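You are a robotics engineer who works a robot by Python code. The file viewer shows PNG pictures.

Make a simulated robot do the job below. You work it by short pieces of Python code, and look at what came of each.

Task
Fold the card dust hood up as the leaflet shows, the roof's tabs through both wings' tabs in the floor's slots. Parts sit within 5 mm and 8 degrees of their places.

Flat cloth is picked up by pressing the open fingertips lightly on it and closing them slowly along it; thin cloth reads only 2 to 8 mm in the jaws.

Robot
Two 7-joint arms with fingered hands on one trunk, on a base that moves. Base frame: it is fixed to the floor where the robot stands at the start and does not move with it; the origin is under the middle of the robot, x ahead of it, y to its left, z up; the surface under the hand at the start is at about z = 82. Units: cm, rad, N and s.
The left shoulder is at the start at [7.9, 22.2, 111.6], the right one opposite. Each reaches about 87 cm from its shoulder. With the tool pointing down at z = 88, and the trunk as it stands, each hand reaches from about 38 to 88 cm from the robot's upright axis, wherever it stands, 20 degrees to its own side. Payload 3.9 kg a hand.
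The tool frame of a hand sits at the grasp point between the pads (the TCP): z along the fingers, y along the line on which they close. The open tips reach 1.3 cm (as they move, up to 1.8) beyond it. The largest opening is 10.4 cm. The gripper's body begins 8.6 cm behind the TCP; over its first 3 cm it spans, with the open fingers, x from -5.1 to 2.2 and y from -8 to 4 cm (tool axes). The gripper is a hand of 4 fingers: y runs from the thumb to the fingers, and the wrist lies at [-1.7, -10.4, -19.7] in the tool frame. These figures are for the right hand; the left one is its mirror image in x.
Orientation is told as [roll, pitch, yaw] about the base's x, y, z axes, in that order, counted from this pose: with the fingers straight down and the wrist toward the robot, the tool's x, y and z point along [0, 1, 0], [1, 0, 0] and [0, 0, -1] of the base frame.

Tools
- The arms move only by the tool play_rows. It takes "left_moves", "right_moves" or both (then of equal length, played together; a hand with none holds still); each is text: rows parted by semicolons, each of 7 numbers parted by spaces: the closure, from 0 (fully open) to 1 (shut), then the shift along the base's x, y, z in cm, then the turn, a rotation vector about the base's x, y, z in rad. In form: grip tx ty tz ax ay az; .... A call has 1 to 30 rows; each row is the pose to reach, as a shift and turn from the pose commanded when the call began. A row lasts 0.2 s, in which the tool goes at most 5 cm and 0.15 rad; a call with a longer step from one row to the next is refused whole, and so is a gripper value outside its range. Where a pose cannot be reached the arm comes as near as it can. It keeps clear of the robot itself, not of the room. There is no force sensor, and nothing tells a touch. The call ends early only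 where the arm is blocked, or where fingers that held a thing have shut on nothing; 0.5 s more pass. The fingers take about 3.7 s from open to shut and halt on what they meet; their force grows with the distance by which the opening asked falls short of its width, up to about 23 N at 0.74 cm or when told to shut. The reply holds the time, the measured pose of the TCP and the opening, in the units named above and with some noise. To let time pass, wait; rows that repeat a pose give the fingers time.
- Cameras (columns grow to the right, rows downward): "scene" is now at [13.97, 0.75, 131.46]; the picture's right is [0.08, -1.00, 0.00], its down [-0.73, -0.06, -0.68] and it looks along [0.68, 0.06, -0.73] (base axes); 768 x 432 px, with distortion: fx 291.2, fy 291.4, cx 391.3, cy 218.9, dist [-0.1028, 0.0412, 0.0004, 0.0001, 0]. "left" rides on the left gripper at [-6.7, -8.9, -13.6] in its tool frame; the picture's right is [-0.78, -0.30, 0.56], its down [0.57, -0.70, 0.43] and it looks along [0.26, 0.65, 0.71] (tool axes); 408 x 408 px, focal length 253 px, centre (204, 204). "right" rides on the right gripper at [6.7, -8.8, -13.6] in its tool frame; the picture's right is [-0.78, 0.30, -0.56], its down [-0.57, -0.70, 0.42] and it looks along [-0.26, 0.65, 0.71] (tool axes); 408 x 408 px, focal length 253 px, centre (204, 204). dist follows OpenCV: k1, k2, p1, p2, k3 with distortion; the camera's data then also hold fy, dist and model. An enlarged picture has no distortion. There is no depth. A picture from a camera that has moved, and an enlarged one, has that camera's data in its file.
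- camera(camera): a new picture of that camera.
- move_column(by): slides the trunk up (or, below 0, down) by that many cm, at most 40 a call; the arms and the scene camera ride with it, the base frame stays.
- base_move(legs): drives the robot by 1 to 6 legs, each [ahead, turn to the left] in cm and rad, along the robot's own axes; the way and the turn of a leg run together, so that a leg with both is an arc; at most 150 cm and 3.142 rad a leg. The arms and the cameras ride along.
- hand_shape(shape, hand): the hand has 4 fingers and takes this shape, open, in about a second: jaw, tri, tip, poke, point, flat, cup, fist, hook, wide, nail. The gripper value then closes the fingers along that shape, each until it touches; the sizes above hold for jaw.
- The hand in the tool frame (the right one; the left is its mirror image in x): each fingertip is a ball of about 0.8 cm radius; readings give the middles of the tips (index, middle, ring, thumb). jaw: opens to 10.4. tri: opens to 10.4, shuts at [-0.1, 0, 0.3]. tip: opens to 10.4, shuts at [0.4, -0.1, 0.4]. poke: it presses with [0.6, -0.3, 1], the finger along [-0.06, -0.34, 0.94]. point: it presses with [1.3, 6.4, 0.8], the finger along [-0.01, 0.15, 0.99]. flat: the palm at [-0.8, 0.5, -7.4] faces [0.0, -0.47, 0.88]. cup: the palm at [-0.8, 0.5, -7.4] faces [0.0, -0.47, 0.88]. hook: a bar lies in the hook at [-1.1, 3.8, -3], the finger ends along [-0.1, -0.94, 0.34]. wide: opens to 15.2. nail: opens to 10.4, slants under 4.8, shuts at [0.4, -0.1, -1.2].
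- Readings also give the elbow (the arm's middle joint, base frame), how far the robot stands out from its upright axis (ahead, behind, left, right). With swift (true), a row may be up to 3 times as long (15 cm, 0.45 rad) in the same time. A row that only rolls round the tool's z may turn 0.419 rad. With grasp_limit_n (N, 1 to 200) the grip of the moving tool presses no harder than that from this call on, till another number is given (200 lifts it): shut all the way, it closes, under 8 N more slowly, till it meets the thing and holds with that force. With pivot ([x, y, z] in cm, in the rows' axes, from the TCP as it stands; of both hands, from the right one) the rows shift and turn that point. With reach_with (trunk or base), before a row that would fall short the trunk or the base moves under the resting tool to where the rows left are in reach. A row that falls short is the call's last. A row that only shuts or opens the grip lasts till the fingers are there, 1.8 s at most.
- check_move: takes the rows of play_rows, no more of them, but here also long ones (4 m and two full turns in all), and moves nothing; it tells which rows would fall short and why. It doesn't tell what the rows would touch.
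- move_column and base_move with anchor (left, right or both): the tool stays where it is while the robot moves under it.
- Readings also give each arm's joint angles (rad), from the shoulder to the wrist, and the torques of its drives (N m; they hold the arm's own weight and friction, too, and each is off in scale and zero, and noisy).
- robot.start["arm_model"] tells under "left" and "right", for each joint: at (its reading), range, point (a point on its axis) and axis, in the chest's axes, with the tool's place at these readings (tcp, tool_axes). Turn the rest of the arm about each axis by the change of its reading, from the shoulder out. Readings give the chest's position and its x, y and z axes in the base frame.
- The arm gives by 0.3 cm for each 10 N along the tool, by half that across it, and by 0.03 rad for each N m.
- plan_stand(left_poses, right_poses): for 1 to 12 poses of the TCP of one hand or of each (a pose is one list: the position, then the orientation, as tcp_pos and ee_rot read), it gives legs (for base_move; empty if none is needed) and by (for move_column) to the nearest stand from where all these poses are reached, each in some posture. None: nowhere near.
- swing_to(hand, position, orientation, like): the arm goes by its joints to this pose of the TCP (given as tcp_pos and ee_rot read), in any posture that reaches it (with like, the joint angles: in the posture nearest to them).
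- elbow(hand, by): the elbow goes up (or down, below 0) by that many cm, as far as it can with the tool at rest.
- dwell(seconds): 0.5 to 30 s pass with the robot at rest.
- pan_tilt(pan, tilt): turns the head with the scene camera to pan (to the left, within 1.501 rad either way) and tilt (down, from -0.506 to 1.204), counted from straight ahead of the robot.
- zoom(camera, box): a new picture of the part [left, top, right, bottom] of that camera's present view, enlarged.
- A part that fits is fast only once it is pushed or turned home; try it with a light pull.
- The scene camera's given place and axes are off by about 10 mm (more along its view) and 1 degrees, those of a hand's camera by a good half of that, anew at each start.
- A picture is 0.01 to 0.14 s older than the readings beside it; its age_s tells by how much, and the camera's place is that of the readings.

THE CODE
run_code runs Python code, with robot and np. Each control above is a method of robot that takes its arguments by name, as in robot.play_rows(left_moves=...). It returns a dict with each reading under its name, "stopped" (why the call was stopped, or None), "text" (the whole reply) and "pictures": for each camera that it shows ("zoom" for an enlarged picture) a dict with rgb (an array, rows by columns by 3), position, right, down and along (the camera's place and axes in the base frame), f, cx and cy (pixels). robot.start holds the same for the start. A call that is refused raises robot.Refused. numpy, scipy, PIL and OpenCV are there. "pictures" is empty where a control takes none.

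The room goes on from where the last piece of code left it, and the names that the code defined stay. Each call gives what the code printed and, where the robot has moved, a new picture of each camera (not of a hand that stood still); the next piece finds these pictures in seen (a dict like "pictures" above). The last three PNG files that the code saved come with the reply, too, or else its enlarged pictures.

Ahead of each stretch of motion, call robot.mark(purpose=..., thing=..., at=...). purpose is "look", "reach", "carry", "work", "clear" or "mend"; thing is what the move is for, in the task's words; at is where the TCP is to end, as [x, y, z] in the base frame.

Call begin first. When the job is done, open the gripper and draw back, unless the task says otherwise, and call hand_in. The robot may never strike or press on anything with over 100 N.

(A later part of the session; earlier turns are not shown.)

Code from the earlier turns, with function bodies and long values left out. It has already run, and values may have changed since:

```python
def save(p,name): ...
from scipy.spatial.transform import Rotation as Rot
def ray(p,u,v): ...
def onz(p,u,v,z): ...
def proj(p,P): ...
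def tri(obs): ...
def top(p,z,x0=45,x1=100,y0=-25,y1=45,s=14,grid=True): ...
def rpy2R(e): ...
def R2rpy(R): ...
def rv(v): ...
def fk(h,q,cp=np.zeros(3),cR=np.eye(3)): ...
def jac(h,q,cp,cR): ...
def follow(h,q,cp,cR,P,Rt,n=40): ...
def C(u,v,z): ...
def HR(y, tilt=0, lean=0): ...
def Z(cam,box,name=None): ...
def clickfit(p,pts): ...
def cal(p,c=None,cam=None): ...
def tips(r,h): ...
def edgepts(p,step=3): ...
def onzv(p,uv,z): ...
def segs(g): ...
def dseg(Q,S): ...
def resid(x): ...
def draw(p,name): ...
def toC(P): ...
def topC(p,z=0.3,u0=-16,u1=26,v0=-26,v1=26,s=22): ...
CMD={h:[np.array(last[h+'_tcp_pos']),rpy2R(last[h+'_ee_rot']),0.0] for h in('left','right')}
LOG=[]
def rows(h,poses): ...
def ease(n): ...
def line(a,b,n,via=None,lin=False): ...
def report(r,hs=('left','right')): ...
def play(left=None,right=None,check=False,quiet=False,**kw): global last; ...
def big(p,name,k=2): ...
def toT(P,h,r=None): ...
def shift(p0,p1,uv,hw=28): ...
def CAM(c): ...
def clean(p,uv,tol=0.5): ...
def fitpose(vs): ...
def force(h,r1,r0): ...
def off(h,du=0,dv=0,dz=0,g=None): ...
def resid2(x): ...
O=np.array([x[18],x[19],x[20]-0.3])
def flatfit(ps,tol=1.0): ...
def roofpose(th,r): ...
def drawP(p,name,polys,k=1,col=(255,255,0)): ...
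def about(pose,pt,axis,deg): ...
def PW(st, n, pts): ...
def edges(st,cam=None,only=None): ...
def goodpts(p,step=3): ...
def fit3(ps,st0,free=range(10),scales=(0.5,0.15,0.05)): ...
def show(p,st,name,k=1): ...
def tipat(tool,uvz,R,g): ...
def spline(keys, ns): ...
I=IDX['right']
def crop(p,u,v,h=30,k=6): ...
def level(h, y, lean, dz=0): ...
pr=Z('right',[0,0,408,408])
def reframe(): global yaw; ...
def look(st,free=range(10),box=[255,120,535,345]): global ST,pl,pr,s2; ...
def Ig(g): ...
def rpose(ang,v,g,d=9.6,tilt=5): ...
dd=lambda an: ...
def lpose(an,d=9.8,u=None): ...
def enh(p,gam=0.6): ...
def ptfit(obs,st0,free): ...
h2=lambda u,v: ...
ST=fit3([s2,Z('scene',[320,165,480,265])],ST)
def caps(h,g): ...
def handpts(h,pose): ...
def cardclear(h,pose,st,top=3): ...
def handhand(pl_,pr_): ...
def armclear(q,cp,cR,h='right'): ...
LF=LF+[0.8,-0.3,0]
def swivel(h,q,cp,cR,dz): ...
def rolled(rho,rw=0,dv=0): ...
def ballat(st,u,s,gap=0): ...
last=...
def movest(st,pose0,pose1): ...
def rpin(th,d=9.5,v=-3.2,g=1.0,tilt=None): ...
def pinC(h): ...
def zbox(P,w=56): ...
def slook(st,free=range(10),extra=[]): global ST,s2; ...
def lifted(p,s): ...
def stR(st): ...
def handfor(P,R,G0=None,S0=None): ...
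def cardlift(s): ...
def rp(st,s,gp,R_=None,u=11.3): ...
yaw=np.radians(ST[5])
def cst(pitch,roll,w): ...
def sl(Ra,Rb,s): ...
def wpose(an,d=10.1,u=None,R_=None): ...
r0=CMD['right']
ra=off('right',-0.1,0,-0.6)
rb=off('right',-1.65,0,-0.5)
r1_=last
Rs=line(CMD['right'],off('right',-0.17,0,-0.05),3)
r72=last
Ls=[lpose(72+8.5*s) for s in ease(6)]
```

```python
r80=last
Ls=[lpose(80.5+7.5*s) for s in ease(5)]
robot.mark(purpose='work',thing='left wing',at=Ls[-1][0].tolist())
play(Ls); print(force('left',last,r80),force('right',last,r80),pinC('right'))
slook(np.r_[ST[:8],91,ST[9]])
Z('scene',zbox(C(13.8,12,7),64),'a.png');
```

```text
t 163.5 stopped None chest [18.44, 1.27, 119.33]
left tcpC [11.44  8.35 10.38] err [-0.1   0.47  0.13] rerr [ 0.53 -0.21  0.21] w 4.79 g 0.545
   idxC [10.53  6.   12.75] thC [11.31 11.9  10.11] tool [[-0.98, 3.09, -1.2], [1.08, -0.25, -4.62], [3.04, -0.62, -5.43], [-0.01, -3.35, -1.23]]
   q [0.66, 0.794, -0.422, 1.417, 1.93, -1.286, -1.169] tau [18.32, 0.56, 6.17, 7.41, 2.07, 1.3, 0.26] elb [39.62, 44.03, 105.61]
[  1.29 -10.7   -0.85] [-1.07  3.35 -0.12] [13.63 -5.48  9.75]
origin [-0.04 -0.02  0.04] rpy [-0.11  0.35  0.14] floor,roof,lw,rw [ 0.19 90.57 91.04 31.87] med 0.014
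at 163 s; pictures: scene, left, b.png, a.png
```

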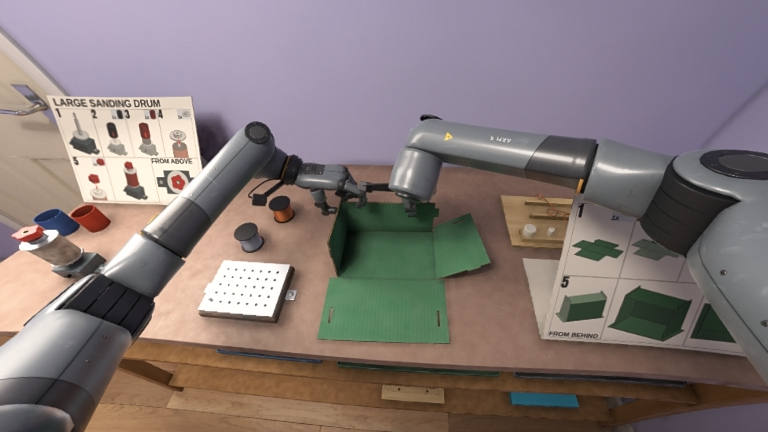

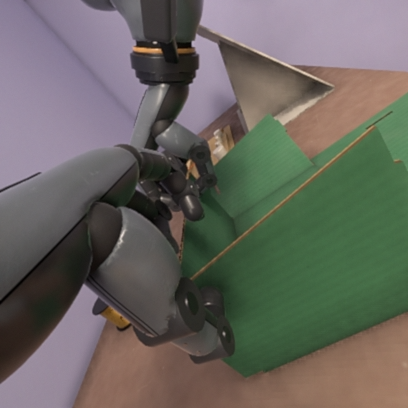

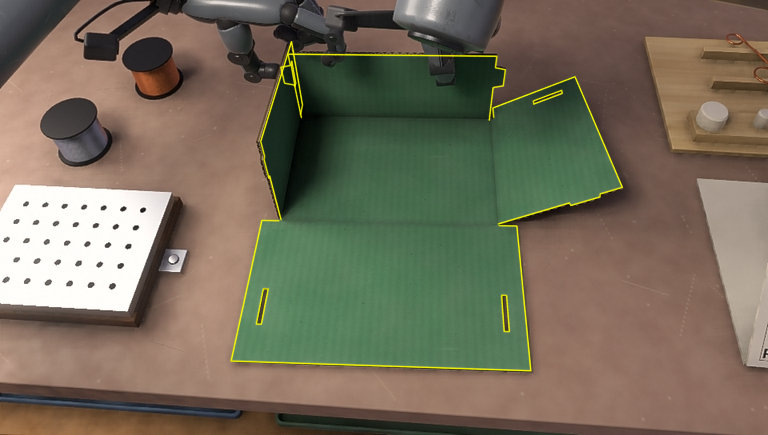

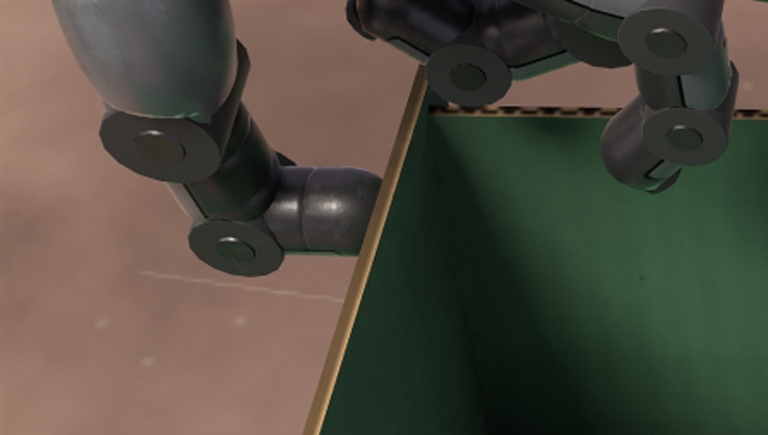

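```python
for r,c in LOG:
    if r['time_s'] in (94.4,96.5,113.9,116.1,127.9,140.4):
        R=rpy2R(r['left_ee_rot']); print(r['time_s'],r['left_fingertips'],(R[:,1]@rv([0,0,yaw])).round(2),(R[:,2]@rv([0,0,yaw])).round(2),toC(tips(r,'left'))[[0,3]].round(2).tolist())
PL=np.array([-0.4,-0.37,-1.33])
def lw_pin(u=10.8,v=11.0,z=10.55,g=1,R=None): return tipat(PL,(u,v,z),HR(-80,-6) if R is None else R,g)
for g in (0.6,0.78,0.95):
    p=lw_pin(g=g); print(g,cardclear('left',p,ST,4),handhand(p,CMD['right']))
```

```text
94.4 [[-0.66, 0.4, -1.19], [1.12, -0.29, -5.18], [3.03, -0.76, -6.01], [0.02, -0.96, -1.29]] [ 0.1  -0.99  0.12] [ 0.01 -0.12 -0.99] [[10.74, 4.82, 10.25], [11.27, 6.24, 10.18]]
96.5 [[-0.66, 0.4, -1.19], [1.12, -0.23, -5.67], [3.01, -0.47, -6.38], [0.02, -0.96, -1.29]] [ 0.1  -0.99  0.12] [ 0.01 -0.12 -0.99] [[10.78, 4.89, 10.25], [11.32, 6.31, 10.18]]
113.9 [[-0.7, 0.22, -1.14], [1.12, -0.23, -5.67], [3.03, -0.43, -6.36], [-0.03, -1.18, -1.11]] [ 0.11 -0.99  0.12] [-0.02 -0.13 -0.99] [[11.98, 6.24, 10.32], [12.49, 7.69, 10.09]]
116.1 [[-0.69, 0.27, -1.19], [1.12, -0.23, -5.67], [3.03, -0.43, -6.36], [-0.05, -1.11, -1.25]] [ 0.11 -0.99  0.13] [-0.02 -0.13 -0.99] [[11.99, 6.22, 10.45], [12.47, 7.66, 10.3]]
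127.9 [[-0.72, 0.27, -1.24], [1.09, -0.26, -5.64], [2.95, -0.69, -6.35], [-0.03, -1.0, -1.38]] [0.99 0.13 0.  ] [ 0. -0. -1.] [[14.14, 0.01, 9.68], [12.79, 0.52, 9.81]]
140.4 [[-0.72, 0.27, -1.24], [1.07, -0.23, -5.67], [2.96, -0.45, -6.48], [-0.1, -1.0, -1.33]] [ 0.98  0.2  -0.07] [-0.07 -0.02 -1.  ] [[16.1, 4.81, 9.52], [14.74, 5.16, 9.7]]
0.6 [(0.45, 'mPmD', 'lw'), (0.5, 'mDmT', 'lw'), (1.33, 'mMmP', 'roof'), (1.39, 'mPmD', 'roof')] (5.9, 'iMiP', 'KK')
0.78 [(0.45, 'mPmD', 'lw'), (0.5, 'mDmT', 'lw'), (0.69, 'tTtD', 'lw'), (1.19, 'iDiT', 'lw')] (6.0, 'iMiP', 'KK')
0.95 [(-0.14, 'tTtD', 'lw'), (0.36, 'iDiT', 'lw'), (0.45, 'mPmD', 'lw'), (0.5, 'mDmT', 'lw')] (6.0, 'iMiP', 'KK')
at 163 s; pictures: none, as the robot has not moved
```

```python
RP=HR(-82,-7)
Ls=spline([CMD['left'],lpose(81,9.9),lw_pin(z=10.35,g=0.74,R=RP)],[3,6])+[lw_pin(z=10.35,g=1,R=RP)]
for p in Ls: print(cardclear('left',p,ST,2))
robot.mark(purpose='reach',thing='left wing',at=Ls[-1][0].tolist())
play(Ls,grasp_limit_n=20); print(pinC('left'),force('left',last,r80),force('right',last,r80),pinC('right'))
slook(ST)
Z('scene',zbox(C(13.8,12,7),64),'a.png');
```

```text
[(-0.44, 'tTtD', 'lw'), (1.36, 'tTtD', 'roof')]
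[(0.07, 'tTtD', 'lw'), (1.52, 'mPmD', 'lw')]
[(0.52, 'tTtD', 'lw'), (1.36, 'mPmD', 'lw')]
[(0.78, 'tTtD', 'lw'), (1.23, 'mPmD', 'lw')]
[(0.94, 'tTtD', 'lw'), (1.03, 'mPmD', 'lw')]
[(0.79, 'mPmD', 'lw'), (0.84, 'mDmT', 'lw')]
[(0.54, 'mPmD', 'lw'), (0.59, 'mDmT', 'lw')]
[(0.34, 'mPmD', 'lw'), (0.39, 'mDmT', 'lw')]
[(0.26, 'mPmD', 'lw'), (0.31, 'mDmT', 'lw')]
[(-0.25, 'tTtD', 'lw'), (0.25, 'iDiT', 'lw')]
t 167.5 stopped None chest [18.53, 1.28, 119.36]
left tcpC [11.29 10.43  9.21] err [ 0.02 -0.1   0.13] rerr [ 0.06 -0.34 -0.02] w 0.0 g 1
   idxC [10.68 10.16 10.42] thC [11.1  11.6  10.38] tool [[-0.64, 0.33, -1.18], [1.16, -0.42, -5.13], [2.99, -0.72, -5.91], [-0.02, -1.03, -1.31]]
   q [0.695, 0.894, -0.555, 1.58, 1.684, -1.232, -0.89] tau [16.65, 6.94, 8.61, 4.11, 0.0, 0.69, 0.13] elb [39.24, 45.85, 107.39]
[10.89 10.88 10.4 ] [1.87 1.71 0.65] [ 0.22  1.38 -2.49] [13.62 -5.52  9.75]
origin [-0.03 -0.09  0.04] rpy [-0.08  0.32  0.18] floor,roof,lw,rw [ 0.13 90.55 90.97 31.82] med 0.015
at 168 s; pictures: scene, left, b.png, a.png
```

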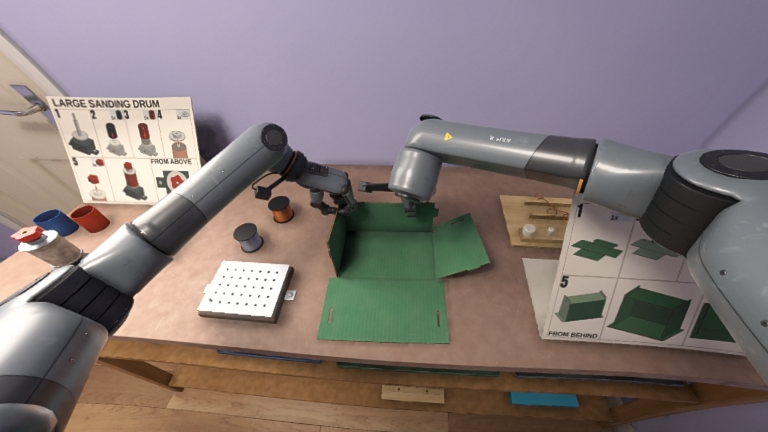

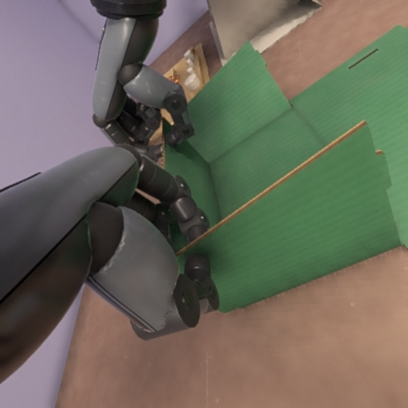

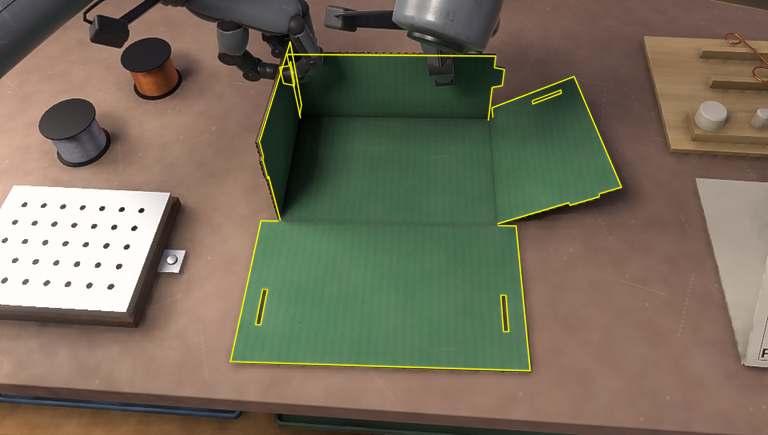

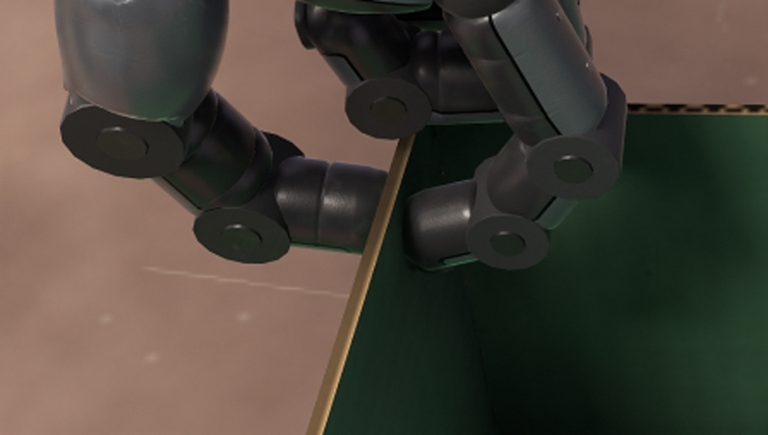

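```python
ST[2]=O[2]+.05; ST[3:5]=0; ST[6]=0; ST[9]=32.5; reframe()
cp=np.array(last['chest position']);cR=np.array(last['chest axes']).T
B=np.array([11.3,0,0])
sc=cal(CAM('scene'))
for px in ((500,195),(511,246)):
    o,d=ray(sc,*px); print('board',toC(o+d*(O[2]+.8-o[2])/d[2]))
print('LF',toC(LF).min(0),toC(LF).max(0))
for name,R_ in (('RW2',HR(-45,29,-3)),('RW',HR(-48,24,-15)),('b',HR(-50,28,-8)),('c',HR(-55,25,-5))):
    q=last['right_joint angles']
    for uvz in ((11.3,-20,11),(11.3,-22.3,4.7),(11.3,-19.9,5.0),(11.3,-16,9),(11.3,-11.7,10.3)):
        p=tipat(I,uvz,R_,.58); q,e,pts=follow('right',q,cp,cR,p[0],p[1]); 
        st=ST.copy(); st[9]=max(32.5,np.degrees(np.arctan2(uvz[2]-.3,-uvz[1]-11))+5)
        print(name,uvz,q.round(2),round(e,2),armclear(q,cp,cR),cardclear('right',p,st,2),handhand(CMD['left'],p))
```

```text
board [ 27.36 -31.06   0.8 ]
board [  9.11 -29.81   0.8 ]
LF [-14.6  -76.02   0.08] [  1.63 -30.8   26.28]
RW2 (11.3, -20, 11) [ 1.29  0.87 -1.22  1.3  -1.76  1.53 -1.72] 0.0 [13.2, 4.7, 9.9, 8.3] [(2.39, 'iDiT', 'rw'), (3.22, 'tTtD', 'rw')] (19.6, 'mMP', 'KK')
RW2 (11.3, -22.3, 4.7) [ 1.19  0.87 -1.26  1.26 -1.81  1.42 -1.75] 0.0 [12.6, -0.3, 6.1, 6.6] [(0.71, 'tTtD', 'rw'), (1.55, 'iDiT', 'rw')] (19.7, 'iMiP', 'KK')
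RW2 (11.3, -19.9, 5.0) [ 1.22  0.82 -1.26  1.25 -1.82  1.44 -1.72] 0.0 [11.8, -0.1, 7.8, 8.6] [(-0.14, 'iDiT', 'rw'), (0.29, 'mPmD', 'rw')] (17.4, 'mMP', 'KK')
RW2 (11.3, -16, 9) [ 1.29  0.76 -1.24  1.25 -1.79  1.52 -1.66] 0.0 [11.3, 3.4, 11.7, 11.7] [(-0.1, 'iDiT', 'rw'), (0.67, 'mPmD', 'rw')] (15.1, 'mMP', 'KK')
RW2 (11.3, -11.7, 10.3) [ 1.34  0.66 -1.24  1.2  -1.79  1.56 -1.61] 0.0 [10.4, 5.2, 15.6, 15.7] [(-0.06, 'iDiT', 'rw'), (0.91, 'iPiD', 'rw')] (12.2, 'mMP', 'KK')
RW (11.3, -20, 11) [ 1.37  0.71 -1.28  1.14 -1.84  1.73 -1.7 ] 0.0 [11.6, 5.5, 14.3, 12.2] [(2.39, 'iDiT', 'rw'), (3.09, 'tTtD', 'rw')] (15.8, 'mMP', 'KK')
RW (11.3, -22.3, 4.7) [ 1.28  0.71 -1.32  1.1  -1.89  1.62 -1.72] 0.0 [10.6, 0.6, 10.9, 10.9] [(0.81, 'tTtD', 'rw'), (1.28, 'mPmD', 'rw')] (16.3, 'iMiP', 'KK')
RW (11.3, -19.9, 5.0) [ 1.3   0.65 -1.32  1.08 -1.89  1.63 -1.69] 0.0 [10.0, 1.4, 12.6, 12.8] [(-0.15, 'iDiT', 'rw'), (0.35, 'mPmD', 'rw')] (14.0, 'mMP', 'KK')
RW (11.3, -16, 9) [ 1.37  0.59 -1.29  1.06 -1.86  1.71 -1.65] 0.0 [10.1, 5.0, 16.5, 15.7] [(-0.11, 'iDiT', 'rw'), (0.67, 'mPmD', 'rw')] (11.4, 'mMP', 'KK')
RW (11.3, -11.7, 10.3) [ 1.42  0.48 -1.28  0.98 -1.86  1.75 -1.62] 0.0 [9.7, 7.2, 20.4, 19.7] [(-0.06, 'iDiT', 'rw'), (0.97, 'iPiD', 'rw')] (8.4, 'mMP', 'KK')
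b (11.3, -20, 11) [ 1.32  0.8  -1.23  1.22 -1.79  1.63 -1.65] 0.0 [12.2, 4.9, 11.9, 10.1] [(2.39, 'iDiT', 'rw'), (3.34, 'tTtD', 'rw')] (18.4, 'mMP', 'KK')
b (11.3, -22.3, 4.7) [ 1.23  0.79 -1.27  1.18 -1.83  1.52 -1.68] 0.0 [11.6, -0.0, 8.3, 8.6] [(0.98, 'tTtD', 'rw'), (1.44, 'mPmD', 'rw')] (18.7, 'mMP', 'KK')
b (11.3, -19.9, 5.0) [ 1.25  0.74 -1.27  1.16 -1.83  1.54 -1.65] 0.0 [10.9, 0.3, 9.9, 10.5] [(-0.14, 'iDiT', 'rw'), (0.28, 'mPmD', 'rw')] (16.4, 'mMP', 'KK')
b (11.3, -16, 9) [ 1.32  0.68 -1.25  1.16 -1.81  1.62 -1.6 ] 0.0 [10.6, 3.8, 13.8, 13.4] [(-0.1, 'iDiT', 'rw'), (0.63, 'mPmD', 'rw')] (14.0, 'mMP', 'KK')
b (11.3, -11.7, 10.3) [ 1.37  0.58 -1.24  1.1  -1.81  1.65 -1.56] 0.0 [9.9, 5.8, 17.6, 17.4] [(-0.06, 'iDiT', 'rw'), (1.01, 'iPiD', 'rw')] (11.1, 'mMP', 'KK')
c (11.3, -20, 11) [ 1.31  0.82 -1.22  1.29 -1.83  1.61 -1.51] 0.0 [12.4, 4.9, 11.4, 9.8] [(2.39, 'iDiT', 'rw'), (3.16, 'tTtD', 'rw')] (18.6, 'mMP', 'KK')
c (11.3, -22.3, 4.7) [ 1.21  0.82 -1.26  1.25 -1.88  1.49 -1.54] 0.0 [11.8, -0.3, 7.6, 8.2] [(0.89, 'tTtD', 'rw'), (1.13, 'mPmD', 'rw')] (18.8, 'mMP', 'KK')
c (11.3, -19.9, 5.0) [ 1.23  0.77 -1.26  1.24 -1.88  1.51 -1.51] 0.0 [11.1, 0.4, 9.4, 10.2] [(-0.14, 'iDiT', 'rw'), (0.07, 'mPmD', 'rw')] (16.5, 'mMP', 'KK')
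c (11.3, -16, 9) [ 1.31  0.71 -1.24  1.23 -1.86  1.6  -1.46] 0.0 [10.6, 4.0, 13.5, 13.3] [(-0.1, 'iDiT', 'rw'), (0.39, 'mPmD', 'rw')] (14.1, 'mMP', 'KK')
c (11.3, -11.7, 10.3) [ 1.36  0.6  -1.24  1.17 -1.85  1.63 -1.42] 0.0 [9.9, 5.8, 17.5, 17.3] [(-0.06, 'iDiT', 'rw'), (0.84, 'mPmD', 'rw')] (11.2, 'mMP', 'KK')
at 168 s; pictures: none, as the robot has not moved
```

```python
def swivel(h,q,dz):
    q=np.array(q,float); p0,R0_,pts,_=fk(h,q,cp,cR); z0=pts[3][2]
    for i in range(400):
        p,R,pts,J=jac(h,q,cp,cR)
        if pts[3][2]-z0>=dz: break
        n=np.linalg.svd(J)[2][-1]; 
        if fk(h,q+1e-3*n,cp,cR)[2][3][2]<pts[3][2]: n=-n
        q=q+0.01*n
    return follow(h,q,cp,cR,p0,R0_,3)[0]
for dz in (0,3,6):
  q0=swivel('right',last['right_joint angles'],dz); print('dz',dz,q0.round(2))
  for nm,R_ in (('RW',HR(-48,24,-15)),('d',HR(-48,24,-22)),('e',HR(-55,18,-15)),('f',HR(-40,18,-25))):
    for u in (11.3,8):
        q=q0.copy(); out=[]
        for uvz in ((u,-20,11),(u,-22,5.8),(u,-20.5,4.9),(u,-11.7,10.3)):
            p=tipat(I,uvz,R_,.58); q,e,pts=follow('right',q,cp,cR,p[0],p[1])
            st=ST.copy(); st[9]=max(32.5,np.degrees(np.arctan2(uvz[2]-.3,-uvz[1]-11))+5)
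            out.append((min(armclear(q,cp,cR)),round(e,1),round(q[5],2),[c for c in cardclear('right',p,st,3) if c[1]!='iDiT'][0][:2]))
        print(nm,u,[[float(x) if not isinstance(x,tuple) else x for x in o] for o in out[1:]],handhand(CMD['left'],p)[0])
```

```text
dz 0 [ 1.4   0.61 -1.4   1.4  -2.32  1.2  -1.74]
RW 11.3 [[1.5, 0.0, 1.63, (1.9, 'tTtD')], [1.2, 0.0, 1.63, (0.55, 'mPmD')], [7.2, 0.0, 1.75, (0.97, 'iPiD')]] 8.4
RW 8 [[1.4, 0.0, 1.65, (1.58, 'mPmD')], [1.0, 0.0, 1.64, (0.15, 'mPmD')], [6.9, 0.0, 1.77, (0.67, 'mPmD')]] 8.3
d 11.3 [[2.0, 0.0, 1.73, (2.02, 'iPiD')], [2.0, 0.0, 1.72, (0.64, 'mPmD')], [8.4, 0.0, 1.84, (0.97, 'iPiD')]] 7.0
d 8 [[1.7, 0.0, 1.75, (1.65, 'iPiD')], [1.5, 0.0, 1.74, (0.25, 'mPmD')], [7.7, 0.0, 1.86, (0.75, 'mPmD')]] 6.5
e 11.3 [[1.9, 0.0, 1.67, (1.62, 'mPmD')], [1.7, 0.0, 1.67, (0.31, 'mPmD')], [7.8, 0.0, 1.79, (0.81, 'mPmD')]] 7.4
e 8 [[1.8, 0.0, 1.69, (1.26, 'mPmD')], [1.8, 0.0, 1.69, (-0.05, 'mPmD')], [7.6, 0.0, 1.81, (0.35, 'mPmD')]] 7.2
f 11.3 [[3.1, 0.0, 1.71, (1.34, 'tTtD')], [3.2, 0.0, 1.71, (0.57, 'iPiD')], [9.6, 0.0, 1.83, (0.77, 'iPiD')]] 4.1
f 8 [[3.0, 0.0, 1.74, (1.34, 'tTtD')], [3.1, 0.0, 1.73, (0.25, 'mPmD')], [9.0, 0.0, 1.86, (0.65, 'mPmD')]] 4.5
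dz 3 [ 1.53  0.6  -1.55  1.39 -2.21  1.12 -1.66]
RW 11.3 [[2.7, 0.0, 1.55, (1.9, 'tTtD')], [2.5, 0.0, 1.55, (0.55, 'mPmD')], [8.7, 0.0, 1.67, (0.97, 'iPiD')]] 8.4
RW 8 [[2.5, 0.0, 1.55, (1.58, 'mPmD')], [2.3, 0.0, 1.55, (0.15, 'mPmD')], [8.7, 0.0, 1.67, (0.67, 'mPmD')]] 8.3
d 11.3 [[3.2, 0.0, 1.66, (2.02, 'iPiD')], [3.2, 0.0, 1.65, (0.64, 'mPmD')], [9.7, 0.0, 1.77, (0.97, 'iPiD')]] 7.0
d 8 [[3.0, 0.0, 1.66, (1.65, 'iPiD')], [2.9, 0.0, 1.65, (0.25, 'mPmD')], [9.2, 0.0, 1.78, (0.75, 'mPmD')]] 6.5
e 11.3 [[3.2, 0.0, 1.59, (1.62, 'mPmD')], [3.0, 0.0, 1.58, (0.31, 'mPmD')], [9.4, 0.0, 1.71, (0.81, 'mPmD')]] 7.4
e 8 [[3.1, 0.0, 1.59, (1.26, 'mPmD')], [3.0, 0.0, 1.59, (-0.05, 'mPmD')], [9.3, 0.0, 1.72, (0.35, 'mPmD')]] 7.2
f 11.3 [[4.4, 0.0, 1.63, (1.34, 'tTtD')], [4.5, 0.0, 1.63, (0.57, 'iPiD')], [11.0, 0.0, 1.76, (0.77, 'iPiD')]] 4.1
f 8 [[4.4, 0.0, 1.65, (1.34, 'tTtD')], [4.4, 0.0, 1.65, (0.25, 'mPmD')], [10.7, 0.0, 1.78, (0.65, 'mPmD')]] 4.5
dz 6 [ 1.65  0.58 -1.73  1.37 -2.1   1.03 -1.6 ]
RW 11.3 [[4.0, 0.0, 1.46, (1.9, 'tTtD')], [3.8, 0.0, 1.46, (0.55, 'mPmD')], [10.4, 0.0, 1.59, (0.97, 'iPiD')]] 8.4
RW 8 [[3.7, 0.0, 1.45, (1.58, 'mPmD')], [3.7, 0.0, 1.45, (0.15, 'mPmD')], [10.5, 0.0, 1.58, (0.67, 'mPmD')]] 8.3
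d 11.3 [[4.5, 0.0, 1.58, (2.02, 'iPiD')], [4.5, 0.0, 1.57, (0.64, 'mPmD')], [11.1, 0.0, 1.7, (0.97, 'iPiD')]] 7.0
d 8 [[4.3, 0.0, 1.57, (1.65, 'iPiD')], [4.3, 0.0, 1.56, (0.25, 'mPmD')], [11.0, 0.0, 1.69, (0.75, 'mPmD')]] 6.5
e 11.3 [[4.6, 0.0, 1.49, (1.62, 'mPmD')], [4.6, 0.0, 1.49, (0.31, 'mPmD')], [11.2, 0.0, 1.62, (0.81, 'mPmD')]] 7.4
e 8 [[4.5, 0.0, 1.49, (1.26, 'mPmD')], [4.5, 0.0, 1.49, (-0.05, 'mPmD')], [11.3, 0.0, 1.62, (0.35, 'mPmD')]] 7.2
f 11.3 [[5.8, 0.0, 1.55, (1.34, 'tTtD')], [5.9, 0.0, 1.55, (0.57, 'iPiD')], [12.6, 0.0, 1.68, (0.77, 'iPiD')]] 4.1
f 8 [[5.8, 0.0, 1.55, (1.34, 'tTtD')], [5.9, 0.0, 1.55, (0.25, 'mPmD')], [12.6, 0.0, 1.69, (0.65, 'mPmD')]] 4.5
at 168 s; pictures: none, as the robot has not moved
```

```python
RW3=HR(-44,21,-24)
Lfree=list(CMD['left']); rLfree=last
Ls=line(CMD['left'],off('left',0,-0.08,-0.55),3)
ra=off('right',0.05,0,0.7); rb=off('right',0.05,0,0.7,g=0.86); rc=off('right',0.05,0,1.6,g=0.76); rd=off('right',0,-1,4.2,g=0.68)
re=tipat(I,(11.3,-22.0,9.0),RW3,.58)
Rs=line(CMD['right'],ra,3)+[rb]+spline([rb,rc,rd,re],[3,3,14])
prev=CMD['right']
for p in Rs: print(np.linalg.norm(Rot.from_matrix(p[1]@prev[1].T).as_rotvec()).round(3),cardclear('right',p,ST,2),handhand(CMD['left'],p)); prev=p
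play(Ls,Rs,check=True)
```

```text
0.0 [(-0.38, 'mPmD', 'roof'), (-0.33, 'mDmT', 'roof')] (6.1, 'iMiP', 'KK')
0.0 [(-0.11, 'tTtD', 'roof'), (-0.04, 'mPmD', 'roof')] (6.3, 'iMiP', 'KK')
0.0 [(-0.13, 'tTtD', 'roof'), (0.14, 'mPmD', 'roof')] (6.4, 'iMiP', 'KK')
0.0 [(0.14, 'mPmD', 'roof'), (0.19, 'mDmT', 'roof')] (6.4, 'iMiP', 'KK')
0.0 [(0.27, 'mPmD', 'roof'), (0.32, 'mDmT', 'roof')] (6.4, 'iMiP', 'KK')
0.0 [(0.61, 'mPmD', 'roof'), (0.66, 'mDmT', 'roof')] (6.6, 'iMiP', 'KK')
0.0 [(0.89, 'tTtD', 'roof'), (1.04, 'mPmD', 'roof')] (6.8, 'iMiP', 'KK')
0.0 [(1.24, 'tTtD', 'roof'), (1.64, 'iDiT', 'roof')] (7.5, 'iMiP', 'KK')
0.0 [(2.02, 'tTtD', 'roof'), (2.45, 'iDiT', 'roof')] (8.4, 'iMiP', 'KK')
0.0 [(2.51, 'tTtD', 'roof'), (2.93, 'iDiT', 'roof')] (9.1, 'iMiP', 'KK')
0.013 [(2.6, 'tTtD', 'roof'), (2.87, 'iDiT', 'roof')] (9.3, 'iMiP', 'KK')
0.037 [(2.66, 'iDiT', 'roof'), (2.74, 'tTtD', 'roof')] (9.5, 'iMiP', 'KK')
0.056 [(2.31, 'iDiT', 'roof'), (2.93, 'tTtD', 'roof')] (9.7, 'iMiP', 'KK')
0.072 [(1.85, 'iDiT', 'roof'), (3.09, 'iPiD', 'roof')] (9.7, 'mMP', 'KK')
0.084 [(1.46, 'iDiT', 'roof'), (2.74, 'iPiD', 'roof')] (9.8, 'mMP', 'KK')
0.092 [(2.03, 'iDiT', 'roof'), (3.12, 'iPiD', 'roof')] (9.9, 'mMP', 'KK')
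0.095 [(3.21, 'iDiT', 'roof'), (4.08, 'iPiD', 'roof')] (10.2, 'mMP', 'KK')
0.095 [(4.25, 'iDiT', 'roof'), (4.75, 'iPiD', 'rw')] (10.6, 'mMP', 'KK')
0.092 [(3.7, 'iPiD', 'rw'), (3.79, 'iDiT', 'rw')] (11.2, 'mMP', 'KK')
0.084 [(3.0, 'iDiT', 'rw'), (3.05, 'iPiD', 'rw')] (12.0, 'mMP', 'KK')
0.072 [(2.53, 'iDiT', 'rw'), (2.87, 'iPiD', 'rw')] (12.8, 'mMP', 'KK')
0.056 [(2.42, 'iDiT', 'rw'), (2.98, 'iPiD', 'rw')] (13.4, 'mMP', 'KK')
0.037 [(2.47, 'iDiT', 'rw'), (3.17, 'iPiD', 'rw')] (13.9, 'mMP', 'KK')
0.013 [(2.51, 'iDiT', 'rw'), (3.26, 'iPiD', 'rw')] (14.1, 'mMP', 'KK')
every row is in reach
left fingertips at the last pose, as now bent (base frame): [[75.3, 25.6, 91.5], [76.7, 27.2, 95.3], [78.4, 28.2, 96.1], [75.6, 27.1, 91.5]]
right fingertips at the last pose, as now bent (base frame): [[79.8, -4.6, 91.7], [80.8, -5.1, 96.4], [80.0, -6.4, 97.8], [78.5, -4.2, 92.6]]
at 168 s; pictures: scene
```

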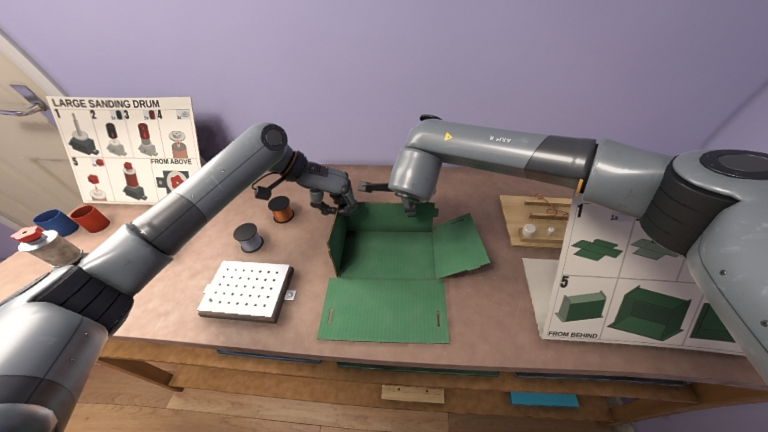

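```python
robot.mark(purpose='reach',thing='right wing',at=Rs[-1][0].tolist())
play(Ls,Rs)
cp=np.array(last['chest position']);cR=np.array(last['chest axes']).T
print(pinC('left'),force('left',last,rLfree))
q=last['right_joint angles']; print(armclear(q,cp,cR))
for uvz in ((11.3,-22,5.8),(11.3,-20.5,4.9)):
    p=tipat(I,uvz,RW3,.58); q,e,pts=follow('right',q,cp,cR,p[0],p[1]); print(armclear(q,cp,cR))
look(ST,box=[265,130,545,360]); slook(ST); show(pr,ST,'c.png',2)
```

```text
t 174.4 stopped None chest [18.53, 1.31, 119.36]
left tcpC [11.28 10.5   9.01] err [-0.06 -0.    0.48] rerr [ 0.01 -0.18  0.3 ] w 0.0 g 1.0
   idxC [10.57 10.33 10.33] thC [10.98 11.71 10.31] tool [[-0.72, 0.23, -1.31], [1.01, -0.25, -5.71], [3.0, -0.43, -6.45], [-0.12, -1.07, -1.44]]
   q [0.695, 0.892, -0.555, 1.578, 1.682, -1.23, -0.885] tau [12.68, 5.26, 5.53, 2.33, -0.49, 0.52, -0.07] elb [39.07, 45.65, 107.33]
right tcpC [  8.49 -20.47   9.23] err [ 0.07  0.07 -0.1 ] rerr [ 0.22 -0.17 -0.18] w 4.33 g 0.58
   idxC [ 11.32 -21.92   8.88] thC [  7.5  -18.12  11.27] tool [[0.99, 2.82, -1.14], [-1.13, -0.27, -4.61], [-2.97, -0.65, -5.37], [0.09, -3.01, -1.28]]
   q [1.41, 0.628, -1.389, 1.021, -1.887, 1.763, -1.817] tau [28.72, 5.52, 7.56, -0.13, 0.43, 0.36, 0.13] elb [59.18, -22.82, 118.87]
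[10.78 11.02 10.32] [ 2.25 -1.7  -9.44]
[11.1, 4.9, 15.1, 13.2]
[10.2, 2.8, 14.2, 13.4]
[9.7, 2.9, 15.3, 14.9]
origin [-0.12  0.23  0.  ] rpy [-0.71  0.32 -1.36] floor,roof,lw,rw [-0.02 90.9  91.59 32.05] med 0.042
origin [-0.16  0.23  0.05] rpy [-0.13  0.14 -1.07] floor,roof,lw,rw [ 0.32 90.65 90.99 32.08] med 0.013
at 174 s; pictures: scene, right, a.png, b.png, c.png
```

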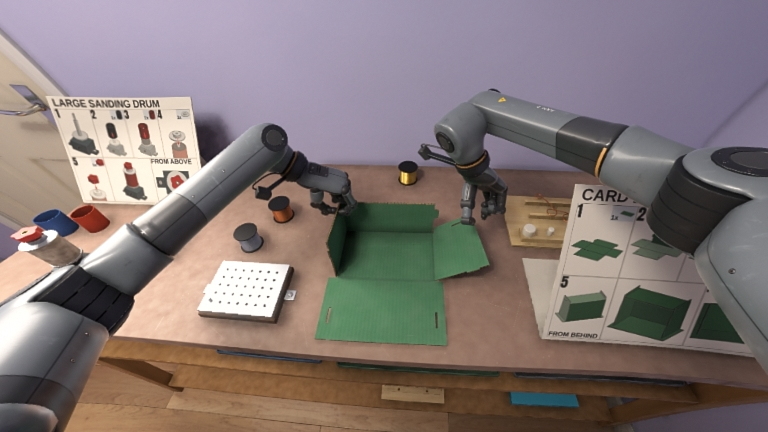

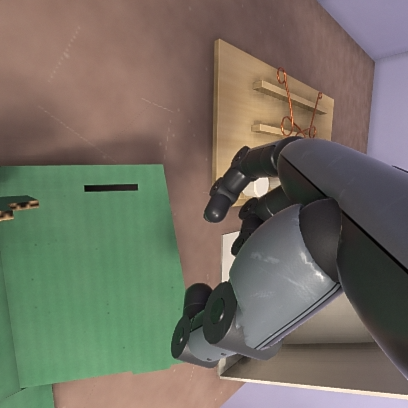

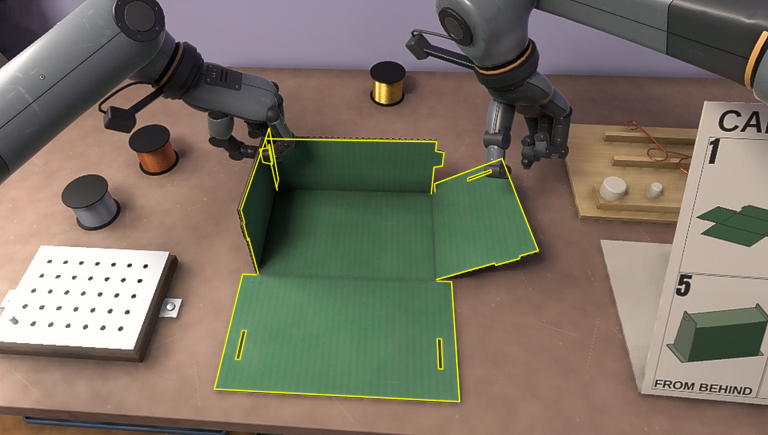

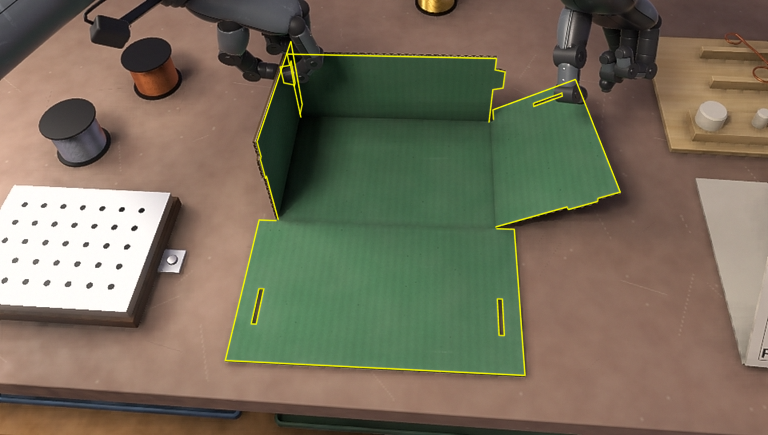

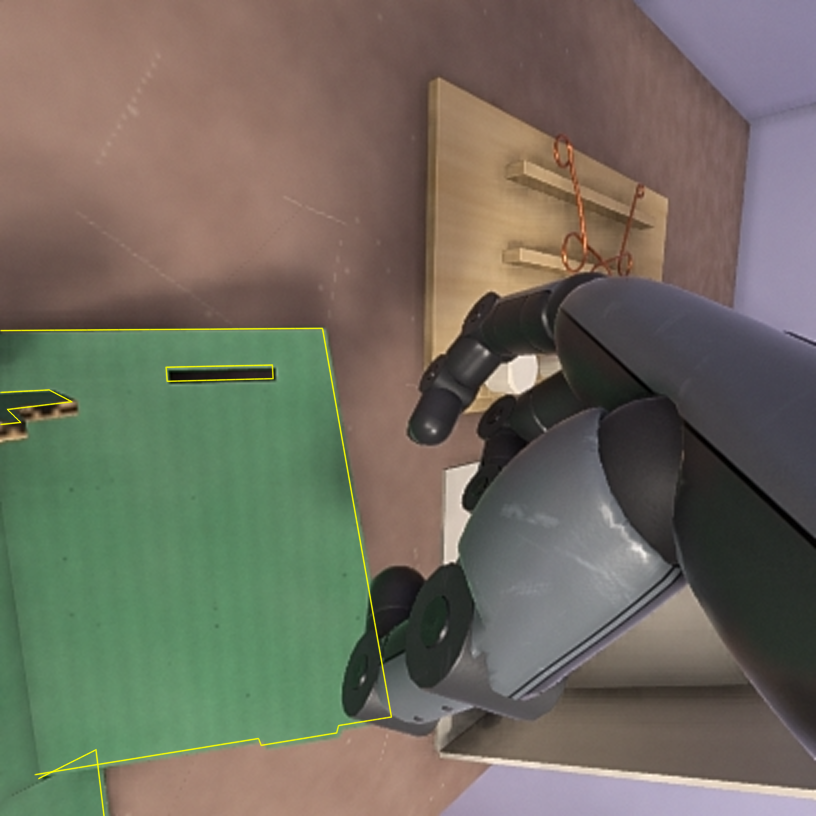

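```python
ST[2]=O[2]+.05; ST[3:5]=0; ST[6]=0; ST[5]-=0.1; reframe()
RW3=CMD['right'][1]; B=np.array([11.3,0,0])
W=lambda an,d=10.1: wpose(an,d,R_=RW3)
ka=tipat(I,(11.3,-22.1,5.6),RW3,.58)
Rs=spline([CMD['right'],ka,W(25.5,10.25),W(34),W(46),W(59),W(73)],[4,4,3,3,3,4])
for p in Rs:
    b=toC(p[0]+p[1]@I); st=ST.copy(); st[9]=max(32.2,np.degrees(np.arctan2(b[2]-.3,-b[1]-11))+5) if np.hypot(b[2]-.3,b[1]+11)<10.6 else 32.2
    print(b.round(1),cardclear('right',p,st,2))
```

```text
[ 11.8 -22.    8.5] [(2.22, 'iDiT', 'rw'), (3.02, 'iPiD', 'rw')]
[ 11.6 -22.    7.5] [(1.48, 'iDiT', 'rw'), (2.42, 'iPiD', 'rw')]
[ 11.4 -22.1   6.3] [(0.97, 'iDiT', 'rw'), (2.02, 'iPiD', 'rw')]
[ 11.3 -22.1   5.6] [(0.97, 'iDiT', 'rw'), (1.49, 'tTtD', 'rw')]
[ 11.3 -21.9   5.3] [(0.86, 'iDiT', 'rw'), (1.33, 'tTtD', 'rw')]
[ 11.3 -21.4   5. ] [(0.58, 'iDiT', 'rw'), (1.04, 'mPmD', 'rw')]
[ 11.3 -20.7   4.8] [(0.37, 'iDiT', 'rw'), (0.65, 'mPmD', 'rw')]
[ 11.3 -20.3   4.7] [(0.17, 'iDiT', 'rw'), (0.42, 'mPmD', 'rw')]
[ 11.3 -19.9   4.9] [(-0.15, 'iDiT', 'rw'), (0.18, 'iPiD', 'rw')]
[ 11.3 -19.7   5.4] [(-0.14, 'iDiT', 'rw'), (0.24, 'iPiD', 'rw')]
[ 11.3 -19.4   5.9] [(-0.14, 'iDiT', 'rw'), (0.31, 'iPiD', 'rw')]
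[ 11.3 -19.    6.5] [(-0.13, 'iDiT', 'rw'), (0.36, 'iPiD', 'rw')]
[ 11.3 -18.5   7. ] [(-0.13, 'iDiT', 'rw'), (0.43, 'iPiD', 'rw')]
[ 11.3 -18.    7.6] [(-0.12, 'iDiT', 'rw'), (0.5, 'iPiD', 'rw')]
[ 11.3 -17.4   8.1] [(-0.12, 'iDiT', 'rw'), (0.56, 'iPiD', 'rw')]
[ 11.3 -16.8   8.6] [(-0.11, 'iDiT', 'rw'), (0.62, 'iPiD', 'rw')]
[ 11.3 -16.2   9. ] [(-0.1, 'iDiT', 'rw'), (0.68, 'iPiD', 'rw')]
[ 11.3 -15.5   9.3] [(-0.1, 'iDiT', 'rw'), (0.73, 'iPiD', 'rw')]
[ 11.3 -14.8   9.6] [(-0.09, 'iDiT', 'rw'), (0.76, 'iPiD', 'rw')]
[ 11.3 -14.2   9.9] [(-0.08, 'iDiT', 'rw'), (0.79, 'iPiD', 'rw')]
[ 11.3 -14.   10. ] [(-0.08, 'iDiT', 'rw'), (0.8, 'iPiD', 'rw')]
at 174 s; pictures: none, as the robot has not moved
```

```python
Rs=spline([CMD['right'],ka,W(25.5,10.25),W(34,10.05),W(46,9.95),W(59,9.9),W(72,9.9)],[4,4,3,3,3,4])
robot.mark(purpose='work',thing='right wing',at=Rs[-1][0].tolist())
play(right=Rs)
look(np.r_[ST[:9],77],box=[265,130,545,360]); slook(ST); show(pr,ST,'c.png',2)
Z('scene',zbox(C(13.8,-12,7),64),'a.png');
```

```text
t 178.8 stopped None chest [18.53, 1.33, 119.36]
right tcpC [  8.6  -12.67   9.99] err [ 0.21 -0.01 -0.05] rerr [ 0.22 -0.09 -0.28] w 4.39 g 0.58
   idxC [ 11.56 -14.19   9.6 ] thC [  7.57 -10.33  12.03] tool [[0.99, 2.98, -1.16], [-1.13, -0.27, -4.61], [-2.97, -0.65, -5.37], [0.09, -3.01, -1.28]]
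   q [1.464, 0.435, -1.384, 0.894, -1.869, 1.808, -1.754] tau [29.4, 5.13, 7.41, 1.5, 0.75, 0.25, 0.26] elb [59.4, -17.11, 119.19]
origin [0.   0.   0.11] rpy [-0.13 -0.13  0.07] floor,roof,lw,rw [ 0.85 90.81 89.99 75.39] med 0.049
origin [-0.01 -0.01  0.14] rpy [-0.46  0.27  0.  ] floor,roof,lw,rw [ 0.45 90.42 90.79 74.96] med 0.016
at 179 s; pictures: scene, right, b.png, c.png, a.png
```

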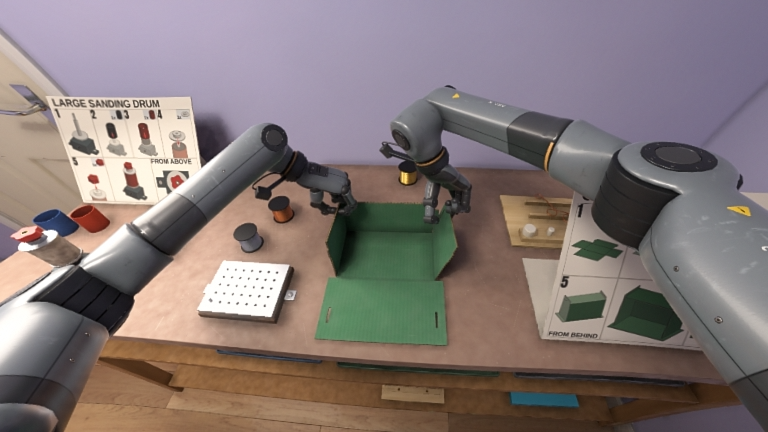

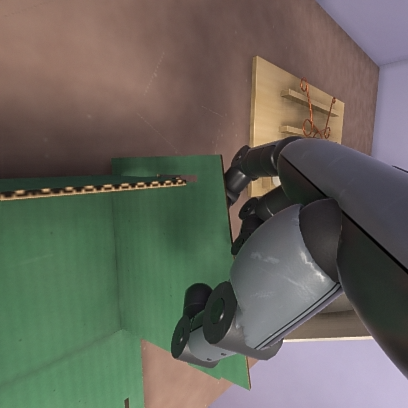

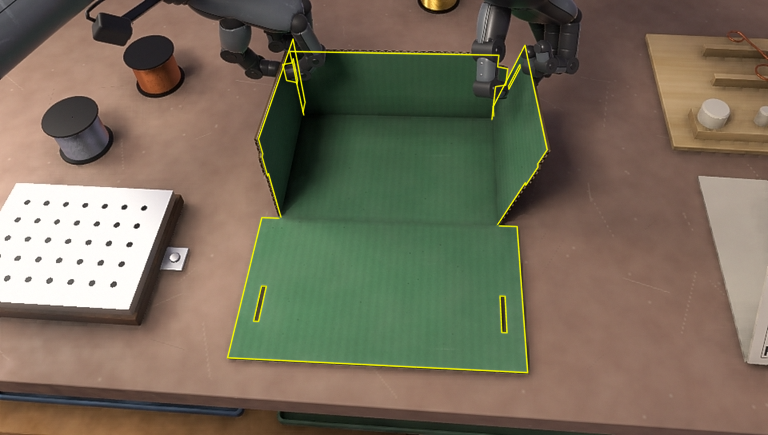

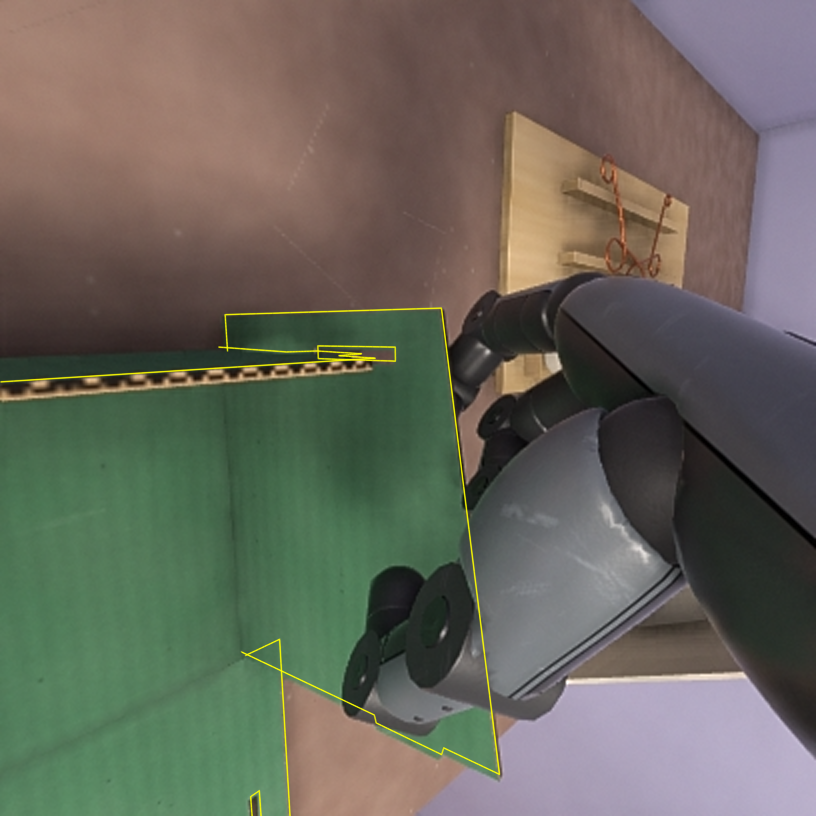

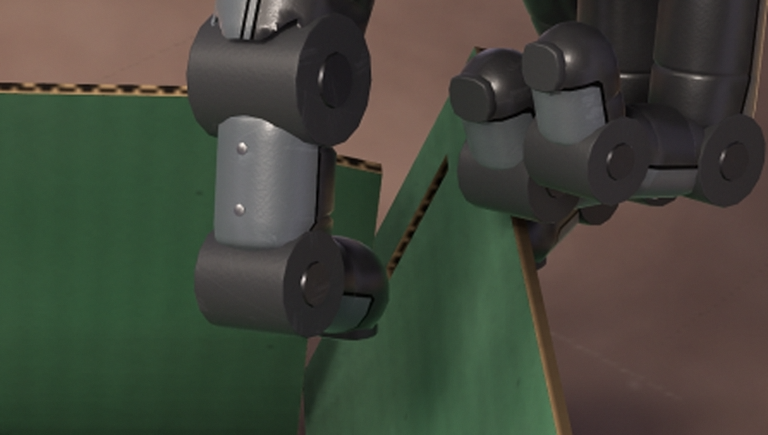

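```python
r72=last
Rs=[W(72+12.5*s,9.9) for s in ease(7)]
robot.mark(purpose='work',thing='right wing',at=Rs[-1][0].tolist())
play(right=Rs); print(force('right',last,r72),force('left',last,r72),pinC('left'))
look(np.r_[ST[:9],87],box=[265,130,545,360]); slook(ST); Z('right',[130,130,290,290],'c.png')
Z('scene',zbox(C(13.8,-11,7),64),'a.png');
```

```text
t 180.5 stopped None chest [18.54, 1.31, 119.36]
right tcpC [  8.64 -10.28  10.39] err [ 0.25  0.26 -0.09] rerr [ 0.22 -0.01 -0.2 ] w 4.35 g 0.58
   idxC [ 11.47 -11.65  10.08] thC [ 7.6  -7.95 12.44] tool [[0.98, 2.77, -1.17], [-1.13, -0.27, -4.61], [-2.97, -0.65, -5.37], [0.09, -3.01, -1.28]]
   q [1.487, 0.365, -1.381, 0.826, -1.866, 1.819, -1.752] tau [29.79, 5.0, 6.39, 0.7, 0.71, 0.3, 0.12] elb [59.36, -14.92, 119.02]
[-0.08 -0.82 -0.18] [-0.14  0.19  0.25] [10.71 11.16 10.34]
origin [ 0.03  0.01 -0.01] rpy [-0.53  0.03 -0.18] floor,roof,lw,rw [ 0.6  90.67 91.37 89.28] med 0.046
origin [-0.01  0.    0.09] rpy [-0.18  0.11 -0.04] floor,roof,lw,rw [ 0.46 90.57 90.83 89.48] med 0.014
at 181 s; pictures: scene, right, b.png, c.png, a.png
```

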